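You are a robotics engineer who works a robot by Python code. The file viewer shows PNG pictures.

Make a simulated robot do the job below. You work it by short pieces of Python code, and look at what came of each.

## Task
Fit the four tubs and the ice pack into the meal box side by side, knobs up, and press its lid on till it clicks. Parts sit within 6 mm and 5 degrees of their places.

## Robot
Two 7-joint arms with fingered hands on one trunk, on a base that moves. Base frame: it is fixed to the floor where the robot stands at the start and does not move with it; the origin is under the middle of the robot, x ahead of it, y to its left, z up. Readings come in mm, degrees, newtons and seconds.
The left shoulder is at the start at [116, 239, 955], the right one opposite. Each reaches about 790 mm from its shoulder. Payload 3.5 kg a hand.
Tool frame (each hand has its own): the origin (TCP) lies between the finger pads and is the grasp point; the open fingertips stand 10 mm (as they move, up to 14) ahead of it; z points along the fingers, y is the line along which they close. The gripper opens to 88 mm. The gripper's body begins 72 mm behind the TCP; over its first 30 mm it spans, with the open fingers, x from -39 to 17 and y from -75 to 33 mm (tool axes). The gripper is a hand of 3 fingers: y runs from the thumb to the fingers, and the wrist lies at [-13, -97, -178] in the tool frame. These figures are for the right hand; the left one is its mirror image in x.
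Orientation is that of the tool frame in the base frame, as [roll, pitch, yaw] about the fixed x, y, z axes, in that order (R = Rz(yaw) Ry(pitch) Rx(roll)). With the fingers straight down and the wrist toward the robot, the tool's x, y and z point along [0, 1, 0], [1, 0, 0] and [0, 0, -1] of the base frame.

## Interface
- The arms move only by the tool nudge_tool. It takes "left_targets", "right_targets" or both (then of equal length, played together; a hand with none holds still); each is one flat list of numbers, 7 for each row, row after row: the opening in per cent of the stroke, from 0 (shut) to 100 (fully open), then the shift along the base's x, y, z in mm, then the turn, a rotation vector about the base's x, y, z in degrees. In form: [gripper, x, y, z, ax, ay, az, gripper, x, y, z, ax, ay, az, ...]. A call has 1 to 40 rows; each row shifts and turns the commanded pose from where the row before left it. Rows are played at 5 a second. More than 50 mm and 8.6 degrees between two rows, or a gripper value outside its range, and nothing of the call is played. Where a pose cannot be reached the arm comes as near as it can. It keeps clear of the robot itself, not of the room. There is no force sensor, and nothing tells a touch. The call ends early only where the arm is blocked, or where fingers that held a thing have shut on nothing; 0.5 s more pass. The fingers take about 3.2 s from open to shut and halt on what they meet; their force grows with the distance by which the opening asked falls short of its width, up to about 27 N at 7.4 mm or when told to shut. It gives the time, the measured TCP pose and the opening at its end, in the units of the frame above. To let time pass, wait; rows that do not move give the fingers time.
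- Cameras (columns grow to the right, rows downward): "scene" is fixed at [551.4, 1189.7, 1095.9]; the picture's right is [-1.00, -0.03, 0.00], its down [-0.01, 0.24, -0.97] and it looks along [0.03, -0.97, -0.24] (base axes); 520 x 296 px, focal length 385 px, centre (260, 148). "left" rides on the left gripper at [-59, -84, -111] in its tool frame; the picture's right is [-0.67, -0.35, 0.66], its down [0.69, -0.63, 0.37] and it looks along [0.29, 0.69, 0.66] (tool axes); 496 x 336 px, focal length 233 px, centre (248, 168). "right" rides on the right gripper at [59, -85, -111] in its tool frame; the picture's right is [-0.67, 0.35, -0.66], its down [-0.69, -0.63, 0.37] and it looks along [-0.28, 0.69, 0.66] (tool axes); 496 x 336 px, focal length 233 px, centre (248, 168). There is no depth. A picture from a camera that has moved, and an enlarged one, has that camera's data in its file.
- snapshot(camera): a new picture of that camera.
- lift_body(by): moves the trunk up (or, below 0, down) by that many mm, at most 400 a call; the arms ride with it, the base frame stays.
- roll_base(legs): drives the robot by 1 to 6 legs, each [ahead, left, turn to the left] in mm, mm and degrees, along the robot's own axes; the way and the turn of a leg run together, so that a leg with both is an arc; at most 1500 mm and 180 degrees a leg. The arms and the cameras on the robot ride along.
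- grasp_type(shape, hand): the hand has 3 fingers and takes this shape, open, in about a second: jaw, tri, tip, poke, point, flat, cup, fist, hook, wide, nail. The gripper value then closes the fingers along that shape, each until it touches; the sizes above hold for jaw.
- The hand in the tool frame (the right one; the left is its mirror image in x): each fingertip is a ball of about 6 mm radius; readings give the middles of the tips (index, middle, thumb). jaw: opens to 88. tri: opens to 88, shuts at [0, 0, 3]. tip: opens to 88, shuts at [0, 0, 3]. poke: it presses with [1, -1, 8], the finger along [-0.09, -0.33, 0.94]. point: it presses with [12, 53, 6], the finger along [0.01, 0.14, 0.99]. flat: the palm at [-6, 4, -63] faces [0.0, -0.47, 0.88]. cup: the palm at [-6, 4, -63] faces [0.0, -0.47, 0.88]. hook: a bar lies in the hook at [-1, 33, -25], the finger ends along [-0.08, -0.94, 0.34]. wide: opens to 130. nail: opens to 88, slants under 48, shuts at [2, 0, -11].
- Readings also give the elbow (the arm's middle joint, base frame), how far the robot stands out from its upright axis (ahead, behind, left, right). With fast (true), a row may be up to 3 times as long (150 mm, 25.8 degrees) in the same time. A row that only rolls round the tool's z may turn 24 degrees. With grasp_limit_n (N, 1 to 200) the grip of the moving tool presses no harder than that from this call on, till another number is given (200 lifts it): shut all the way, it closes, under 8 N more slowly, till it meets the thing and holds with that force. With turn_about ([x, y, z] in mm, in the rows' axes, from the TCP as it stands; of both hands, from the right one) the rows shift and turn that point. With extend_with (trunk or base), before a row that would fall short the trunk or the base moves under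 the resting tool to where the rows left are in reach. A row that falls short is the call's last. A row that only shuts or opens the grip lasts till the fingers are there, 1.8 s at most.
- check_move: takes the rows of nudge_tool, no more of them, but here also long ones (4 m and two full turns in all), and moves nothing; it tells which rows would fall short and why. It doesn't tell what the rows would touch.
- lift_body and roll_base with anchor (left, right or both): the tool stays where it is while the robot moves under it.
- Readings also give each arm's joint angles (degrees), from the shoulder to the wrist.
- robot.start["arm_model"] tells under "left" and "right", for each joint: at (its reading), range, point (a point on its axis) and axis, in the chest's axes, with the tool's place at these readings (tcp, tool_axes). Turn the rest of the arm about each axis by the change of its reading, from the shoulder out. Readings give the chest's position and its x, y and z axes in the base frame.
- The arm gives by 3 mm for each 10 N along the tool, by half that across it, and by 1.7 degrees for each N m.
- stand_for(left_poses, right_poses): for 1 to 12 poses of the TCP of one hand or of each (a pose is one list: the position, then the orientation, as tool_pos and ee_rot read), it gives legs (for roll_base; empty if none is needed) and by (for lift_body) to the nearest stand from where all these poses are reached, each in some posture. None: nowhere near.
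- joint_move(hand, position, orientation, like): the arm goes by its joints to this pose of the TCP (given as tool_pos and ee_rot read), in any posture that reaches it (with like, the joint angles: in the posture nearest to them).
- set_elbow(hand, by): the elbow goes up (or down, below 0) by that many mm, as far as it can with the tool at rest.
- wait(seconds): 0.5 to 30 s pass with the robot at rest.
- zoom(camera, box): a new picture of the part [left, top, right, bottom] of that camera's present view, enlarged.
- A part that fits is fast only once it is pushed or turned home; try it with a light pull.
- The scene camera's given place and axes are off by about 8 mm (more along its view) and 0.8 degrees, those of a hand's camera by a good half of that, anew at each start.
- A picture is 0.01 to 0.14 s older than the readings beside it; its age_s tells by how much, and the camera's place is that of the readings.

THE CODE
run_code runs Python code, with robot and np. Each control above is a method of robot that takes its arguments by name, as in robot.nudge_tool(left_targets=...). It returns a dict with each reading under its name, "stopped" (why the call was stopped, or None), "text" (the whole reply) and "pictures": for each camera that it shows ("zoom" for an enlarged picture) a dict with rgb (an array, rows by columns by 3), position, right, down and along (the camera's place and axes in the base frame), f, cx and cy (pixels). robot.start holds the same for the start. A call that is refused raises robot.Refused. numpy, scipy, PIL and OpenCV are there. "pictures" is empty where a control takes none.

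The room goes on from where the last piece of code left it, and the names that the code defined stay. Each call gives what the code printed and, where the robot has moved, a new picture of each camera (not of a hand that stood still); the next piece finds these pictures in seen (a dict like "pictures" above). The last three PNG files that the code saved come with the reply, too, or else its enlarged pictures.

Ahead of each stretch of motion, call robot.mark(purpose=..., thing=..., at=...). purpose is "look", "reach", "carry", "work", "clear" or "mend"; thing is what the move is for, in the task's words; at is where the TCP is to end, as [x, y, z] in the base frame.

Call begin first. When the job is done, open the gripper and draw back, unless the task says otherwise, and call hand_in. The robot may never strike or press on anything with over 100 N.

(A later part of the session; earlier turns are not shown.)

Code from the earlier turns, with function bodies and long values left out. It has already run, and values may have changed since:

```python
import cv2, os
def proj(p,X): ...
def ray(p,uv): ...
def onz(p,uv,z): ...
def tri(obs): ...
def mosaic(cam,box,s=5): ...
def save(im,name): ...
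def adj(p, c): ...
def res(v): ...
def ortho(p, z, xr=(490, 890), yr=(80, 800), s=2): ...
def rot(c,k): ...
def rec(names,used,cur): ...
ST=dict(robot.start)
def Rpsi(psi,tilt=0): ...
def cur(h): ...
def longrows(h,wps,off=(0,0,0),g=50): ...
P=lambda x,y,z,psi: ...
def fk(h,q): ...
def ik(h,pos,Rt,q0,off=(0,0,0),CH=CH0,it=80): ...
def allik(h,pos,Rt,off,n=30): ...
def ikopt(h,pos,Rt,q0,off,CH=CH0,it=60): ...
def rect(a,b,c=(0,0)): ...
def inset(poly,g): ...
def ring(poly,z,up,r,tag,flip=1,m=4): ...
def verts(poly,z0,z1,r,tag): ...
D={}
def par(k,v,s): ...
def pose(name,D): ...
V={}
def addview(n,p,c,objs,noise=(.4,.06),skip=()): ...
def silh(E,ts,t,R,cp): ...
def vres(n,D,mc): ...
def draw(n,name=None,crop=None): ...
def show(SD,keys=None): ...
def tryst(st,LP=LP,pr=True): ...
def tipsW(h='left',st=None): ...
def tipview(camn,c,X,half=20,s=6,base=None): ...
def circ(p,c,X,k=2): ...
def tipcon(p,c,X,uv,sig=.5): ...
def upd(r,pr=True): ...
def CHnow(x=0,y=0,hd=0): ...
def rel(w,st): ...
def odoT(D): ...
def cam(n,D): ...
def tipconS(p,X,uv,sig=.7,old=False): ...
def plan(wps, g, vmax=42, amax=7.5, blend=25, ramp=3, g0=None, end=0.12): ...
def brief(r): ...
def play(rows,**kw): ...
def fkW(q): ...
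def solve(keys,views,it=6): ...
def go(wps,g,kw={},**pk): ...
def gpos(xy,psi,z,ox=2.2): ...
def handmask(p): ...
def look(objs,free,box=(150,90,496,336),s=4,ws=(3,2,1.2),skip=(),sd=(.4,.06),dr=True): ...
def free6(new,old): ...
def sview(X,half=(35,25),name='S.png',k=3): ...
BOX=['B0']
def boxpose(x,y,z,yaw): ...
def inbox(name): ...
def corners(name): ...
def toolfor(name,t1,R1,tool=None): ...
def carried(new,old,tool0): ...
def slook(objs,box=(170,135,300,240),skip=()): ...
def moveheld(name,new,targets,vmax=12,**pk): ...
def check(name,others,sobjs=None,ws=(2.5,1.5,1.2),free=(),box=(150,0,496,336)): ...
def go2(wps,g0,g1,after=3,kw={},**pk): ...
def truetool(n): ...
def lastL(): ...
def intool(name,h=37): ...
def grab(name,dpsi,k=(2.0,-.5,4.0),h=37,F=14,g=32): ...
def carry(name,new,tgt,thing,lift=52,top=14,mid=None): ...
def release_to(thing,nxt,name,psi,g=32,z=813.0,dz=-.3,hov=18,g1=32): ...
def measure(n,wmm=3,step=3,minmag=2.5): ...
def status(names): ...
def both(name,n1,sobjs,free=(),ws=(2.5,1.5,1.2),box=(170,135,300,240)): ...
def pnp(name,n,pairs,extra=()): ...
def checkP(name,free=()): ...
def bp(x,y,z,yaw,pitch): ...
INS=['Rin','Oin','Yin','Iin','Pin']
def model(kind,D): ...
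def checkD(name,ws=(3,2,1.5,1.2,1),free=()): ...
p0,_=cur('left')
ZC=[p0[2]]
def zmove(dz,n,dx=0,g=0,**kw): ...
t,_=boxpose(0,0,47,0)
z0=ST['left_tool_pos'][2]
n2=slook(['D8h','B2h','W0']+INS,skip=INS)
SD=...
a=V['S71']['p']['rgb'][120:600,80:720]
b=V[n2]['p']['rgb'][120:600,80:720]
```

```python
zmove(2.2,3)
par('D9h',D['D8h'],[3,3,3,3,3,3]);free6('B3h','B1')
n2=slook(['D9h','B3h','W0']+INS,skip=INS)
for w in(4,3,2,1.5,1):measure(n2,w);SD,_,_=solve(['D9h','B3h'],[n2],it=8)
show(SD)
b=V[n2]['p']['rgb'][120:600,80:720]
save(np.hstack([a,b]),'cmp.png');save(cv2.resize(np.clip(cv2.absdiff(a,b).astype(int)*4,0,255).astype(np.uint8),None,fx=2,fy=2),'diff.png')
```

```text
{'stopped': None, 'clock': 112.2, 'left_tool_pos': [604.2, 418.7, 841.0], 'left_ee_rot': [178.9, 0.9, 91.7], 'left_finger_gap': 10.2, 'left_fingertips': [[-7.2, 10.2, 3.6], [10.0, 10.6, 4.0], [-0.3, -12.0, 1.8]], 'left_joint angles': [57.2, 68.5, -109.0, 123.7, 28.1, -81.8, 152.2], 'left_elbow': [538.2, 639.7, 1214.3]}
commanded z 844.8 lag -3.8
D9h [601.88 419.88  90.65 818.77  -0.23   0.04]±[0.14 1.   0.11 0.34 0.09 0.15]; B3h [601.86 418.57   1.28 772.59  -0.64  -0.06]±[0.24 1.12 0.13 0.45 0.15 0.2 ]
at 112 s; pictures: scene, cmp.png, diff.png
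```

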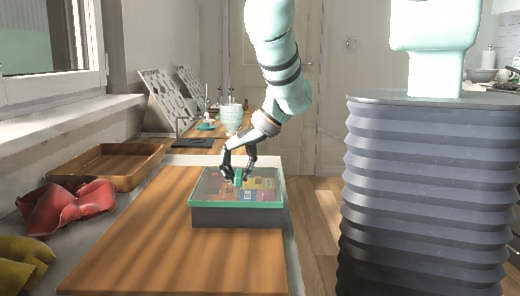

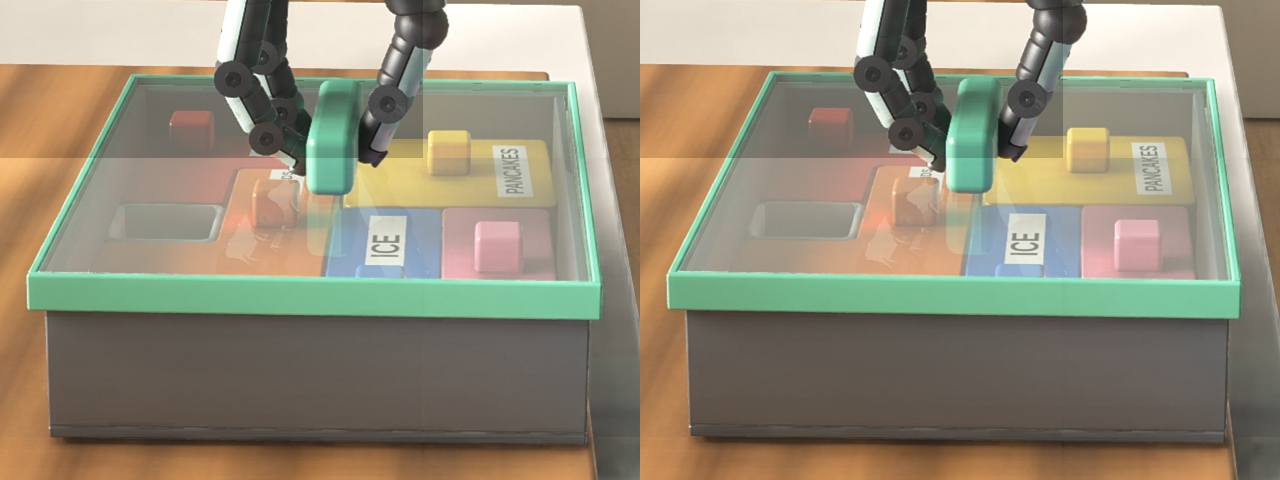

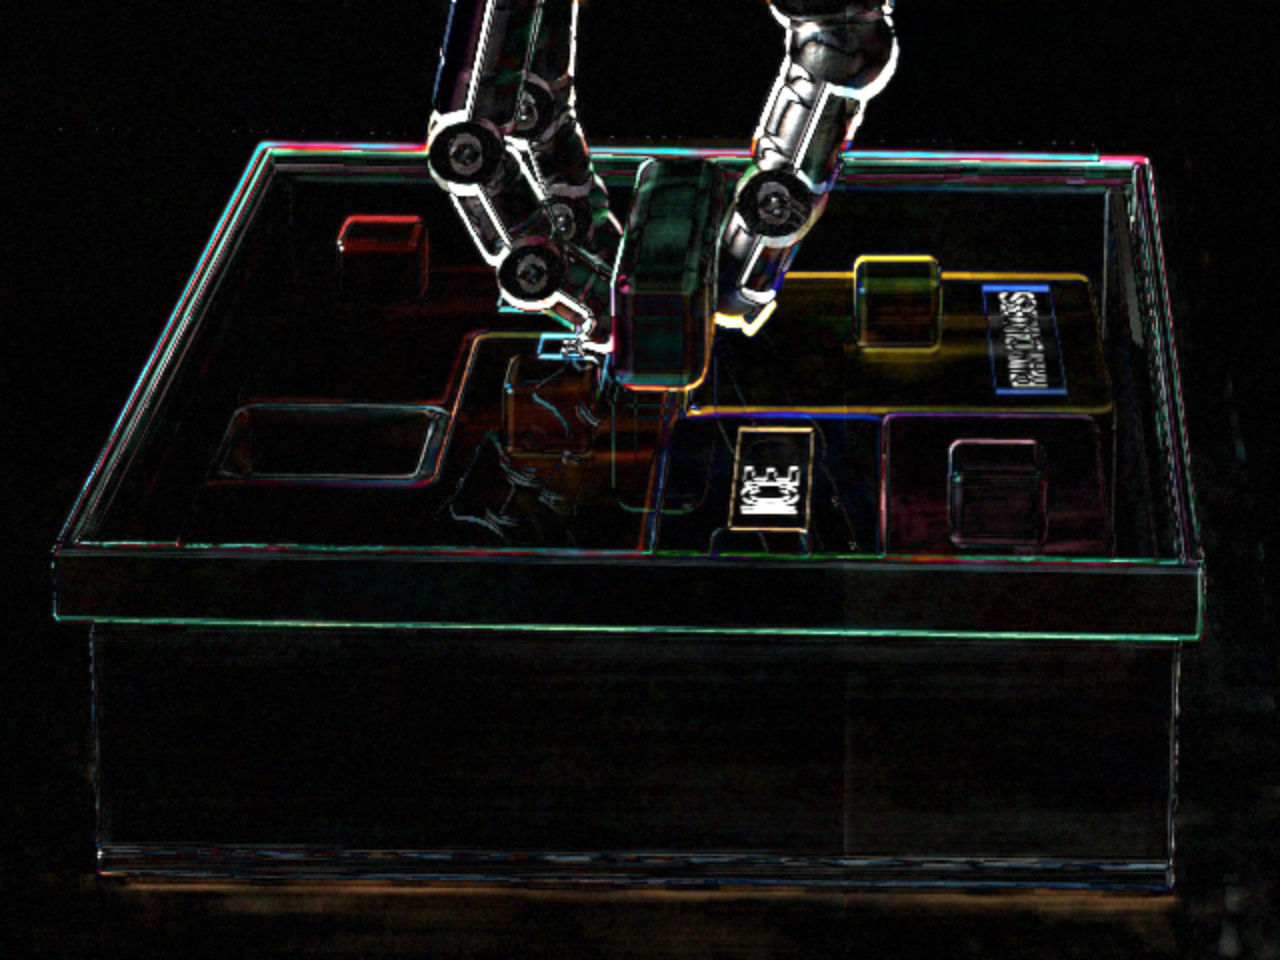

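```python
zmove(-5,4)
p0,Rt0=cur('left');robot.mark(purpose='clear',thing='lid',at=[float(x) for x in p0+[0,0,100]])
play([45,0,0,0,0,0,0]);assert ST['left_finger_gap']>25
p0,Rt0=cur('left')
for dz in(100,80,60):
    try: go2([(p0+[0,0,dz],Rt0)],45,100,after=1,vmax=25);break
    except RuntimeError as e: print(e)
par('B4',D['B1'],[3,3,2]);BOX[0]='B4';par('DAh',D['D7h'],[3,3,3,3,3,3])
for o in INS:par(o,D[o],[2,2,2])
n1,n2=checkD('DAh',ws=(2,1.5,1.2,1),free=['B4']+INS)
for o in INS:inbox(o)
SF=mosaic('scene',[0,90,330,296],4);save(SF['rgb'],'final.png')
```

```text
{'stopped': None, 'clock': 113.2, 'left_tool_pos': [603.3, 418.0, 839.9], 'left_ee_rot': [178.8, 0.9, 91.7], 'left_finger_gap': 10.3, 'left_fingertips': [[-7.2, 10.2, 3.6], [10.4, 11.8, 2.3], [-0.3, -12.0, 1.8]], 'left_joint angles': [57.9, 67.8, -110.2, 123.1, 27.8, -81.5, 153.0], 'left_elbow': [539.3, 633.3, 1218.9]}
commanded z 839.8 lag 0.1
{'stopped': None, 'clock': 114.9, 'left_tool_pos': [601.7, 418.2, 840.9], 'left_ee_rot': [178.9, 0.9, 91.6], 'left_finger_gap': 40.9, 'left_fingertips': [[-4.6, 22.3, 2.9], [9.5, 25.6, 3.0], [0.5, -28.3, 2.0]], 'left_joint angles': [57.9, 67.9, -110.2, 123.2, 27.8, -81.3, 152.9], 'left_elbow': [538.9, 632.0, 1216.5]}
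{'stopped': None, 'clock': 116.8, 'left_tool_pos': [603.1, 418.6, 939.0], 'left_ee_rot': [178.8, 0.9, 91.7], 'left_finger_gap': 82.6, 'left_fingertips': [[-4.9, 48.7, 2.7], [9.9, 49.0, 4.3], [-0.8, -49.3, 1.4]], 'left_joint angles': [69.4, 80.4, -107.8, 138.8, 41.1, -85.3, 146.6], 'left_elbow': [525.9, 660.8, 1285.4]}
L74 71.3 380
nL74 [-1.01  0.66  0.4  -0.05 -0.05 -0.05]±[0.31 0.27 0.19 0.06 0.06 0.05]
59.132676956123994 874
DAh [601.74 418.4   90.52 818.07   0.05  -0.03]±[0.08 0.25 0.08 0.13 0.06 0.1 ]; nL74 [-0.48 -0.16 -0.05 -0.01 -0.02 -0.01]±[0.33 0.32 0.21 0.06 0.06 0.05]; B4 [601.73 417.85   1.19]±[0.12 0.29 0.09]; Rin [ 663.49  338.71 -180.46]±[0.23 0.28 0.36]; Oin [623.06 417.46   0.72]±[0.14 0.28 0.25]; Yin [563.11 357.29   2.64]±[0.11 0.25 0.22]; Iin [581.72 499.01   1.17]±[0.26 0.31 0.26]; Pin [543.82 456.49   1.47]±[0.2  0.47 0.35]
DAh in box [ 0.02  0.54 46.15] rpy [-0.03 -0.05 89.33]
inner corners [(-87.0, -104.2, 46.0), (84.5, -106.2, 46.1), (87.0, 105.3, 46.3), (-84.5, 107.3, 46.2)] box 84.75 x 104.75
handle in tool [ 1.1 -3.7 98.3]
Rin in box [ 60.1  -80.41   6.  ] rpy [  0.     0.   178.35]
Oin in box [21.32 -0.84  6.  ] rpy [ 0.    0.   -0.47]
Yin in box [-39.87 -59.75   6.  ] rpy [0.   0.   1.45]
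Iin in box [-18.33  81.55   6.  ] rpy [ 0.    0.   -0.02]
Pin in box [-57.09  39.83   6.  ] rpy [0.   0.   0.28]
at 117 s; pictures: scene, left, fitL74.png, fitS75.png, final.png
```

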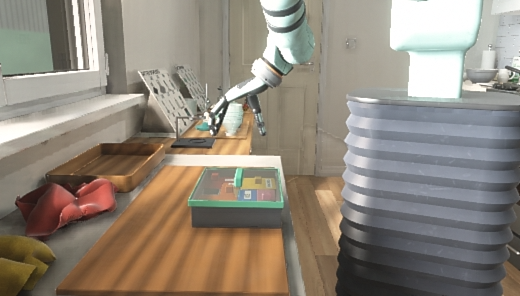

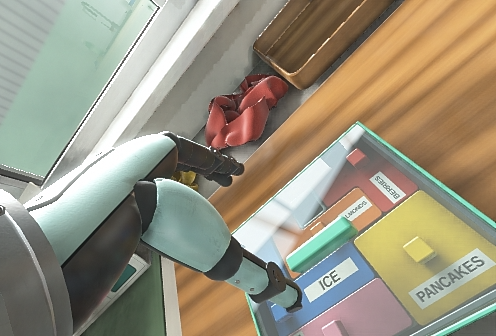

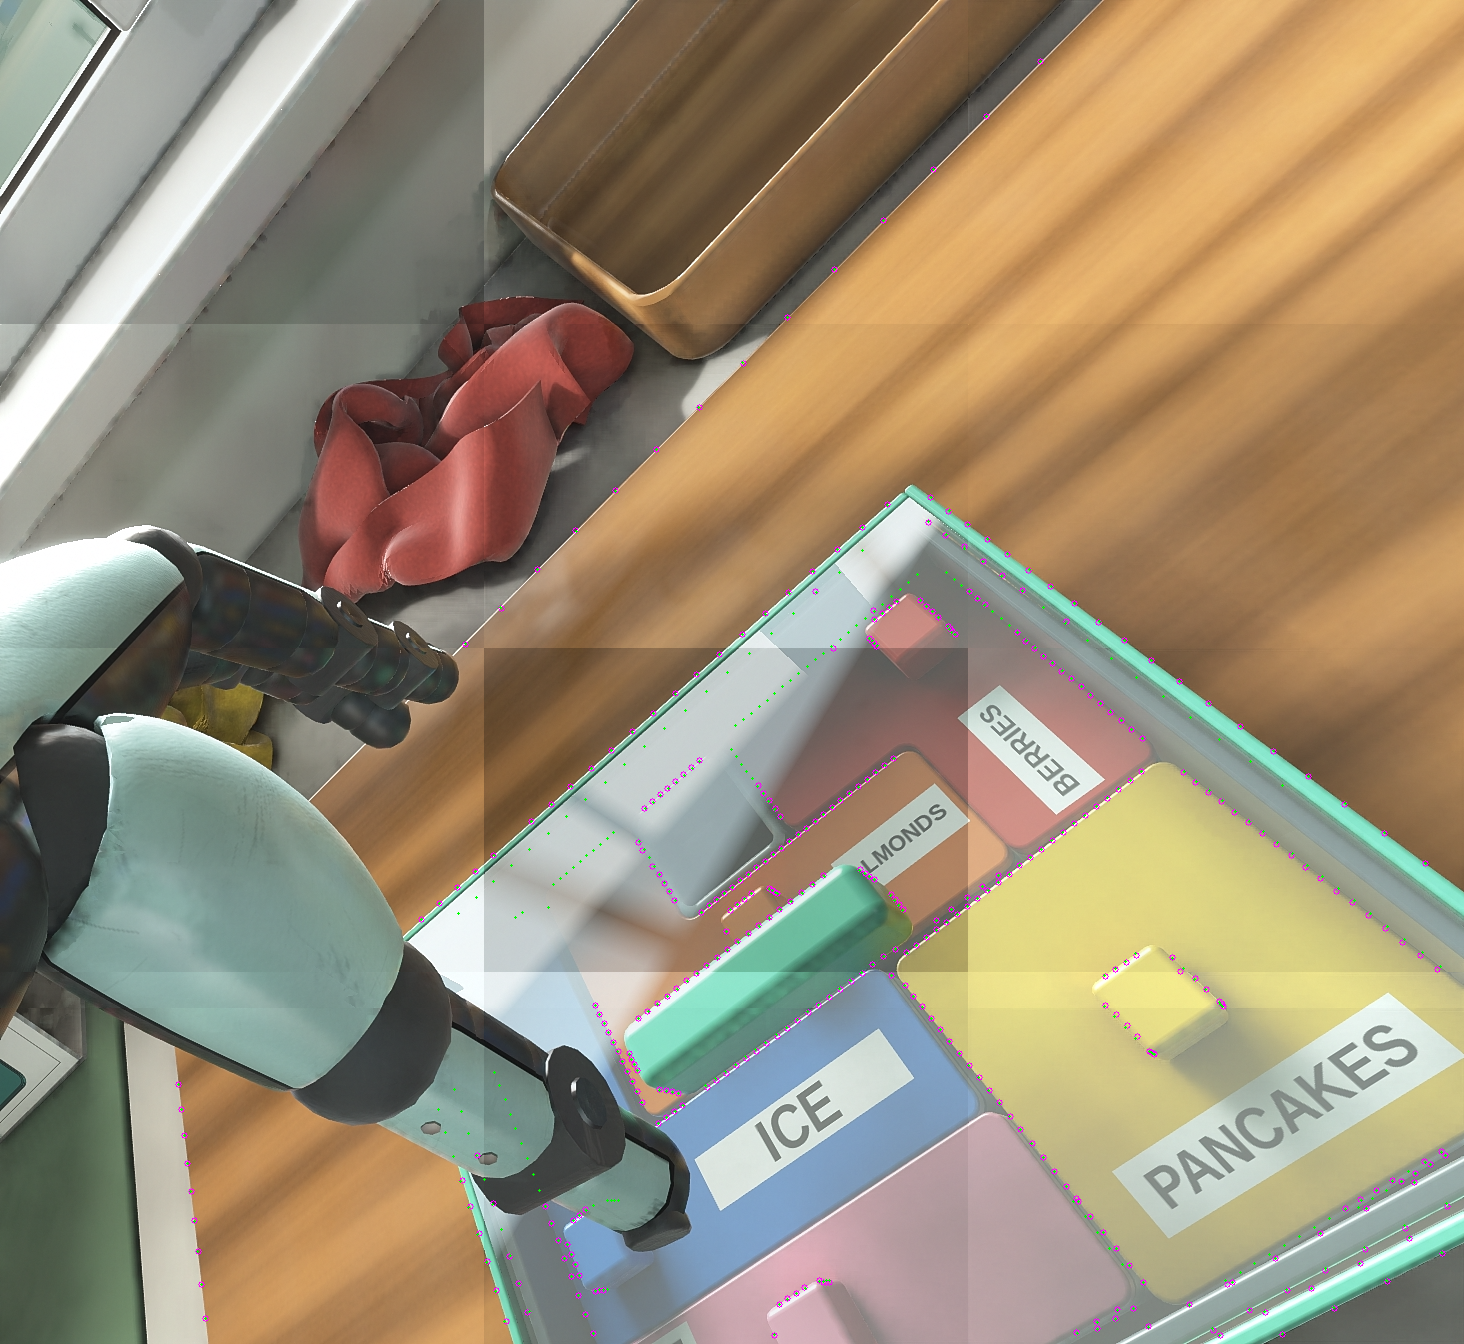

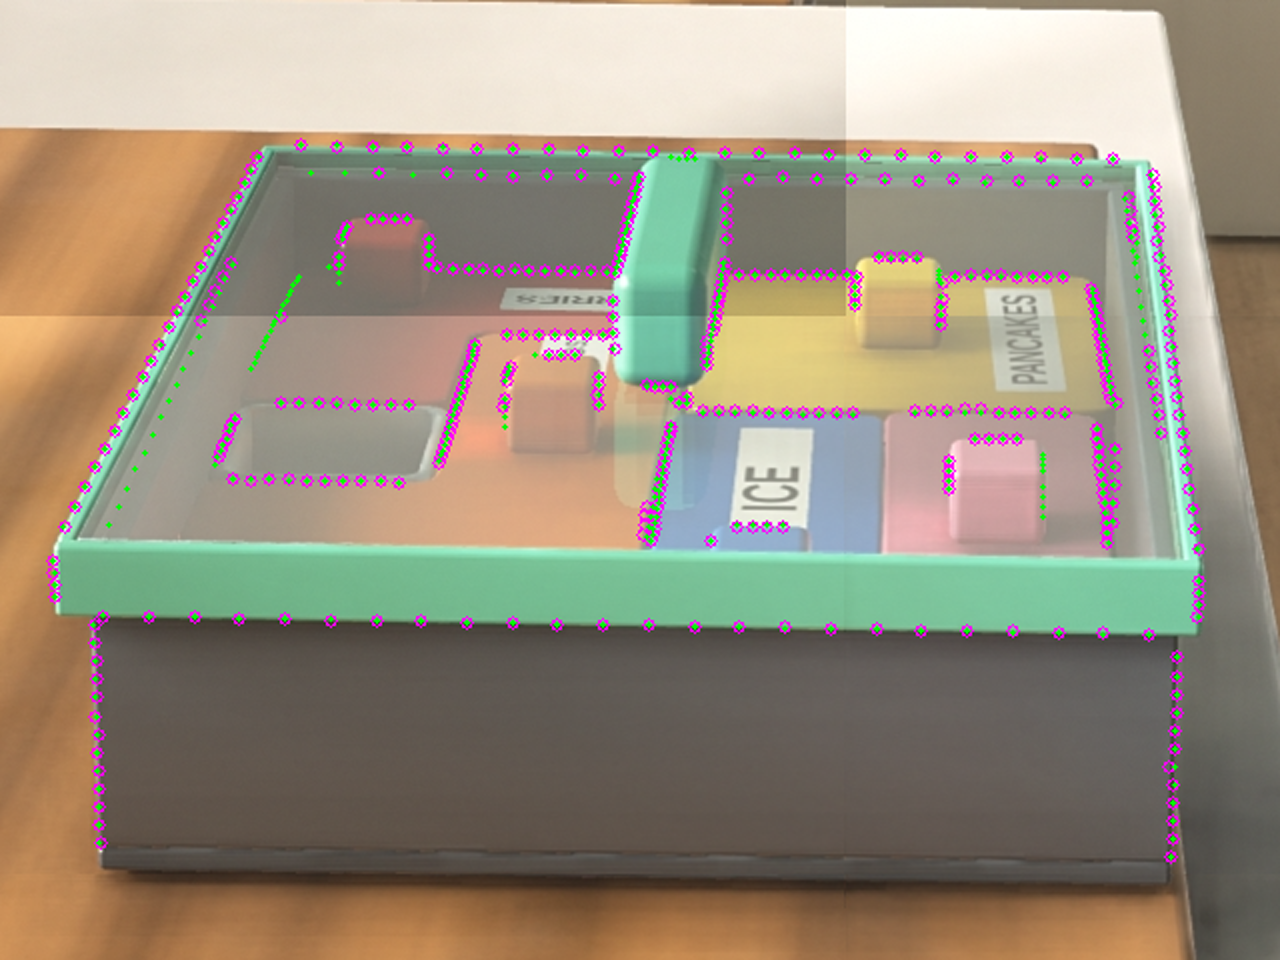

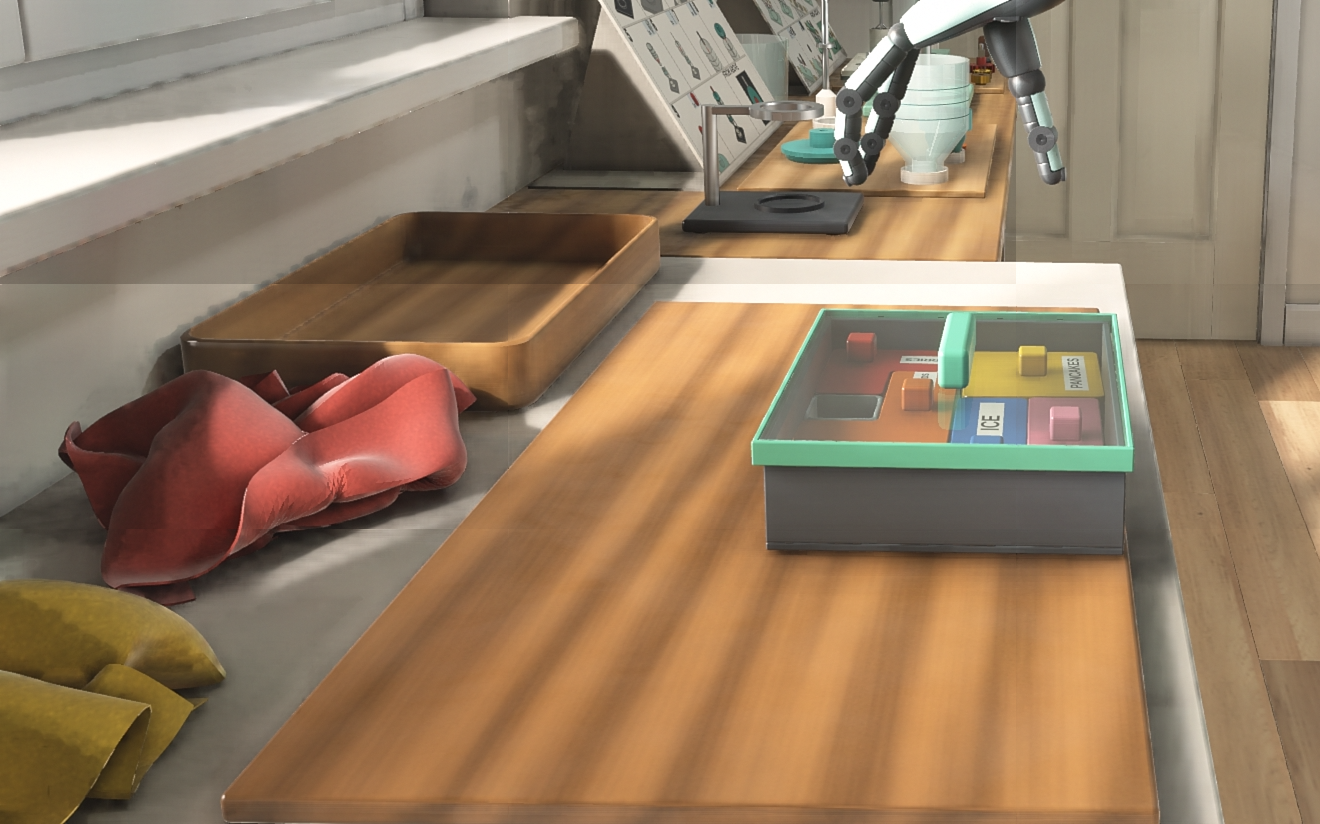

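Request:
hand_in()

```text
Handed in.
```

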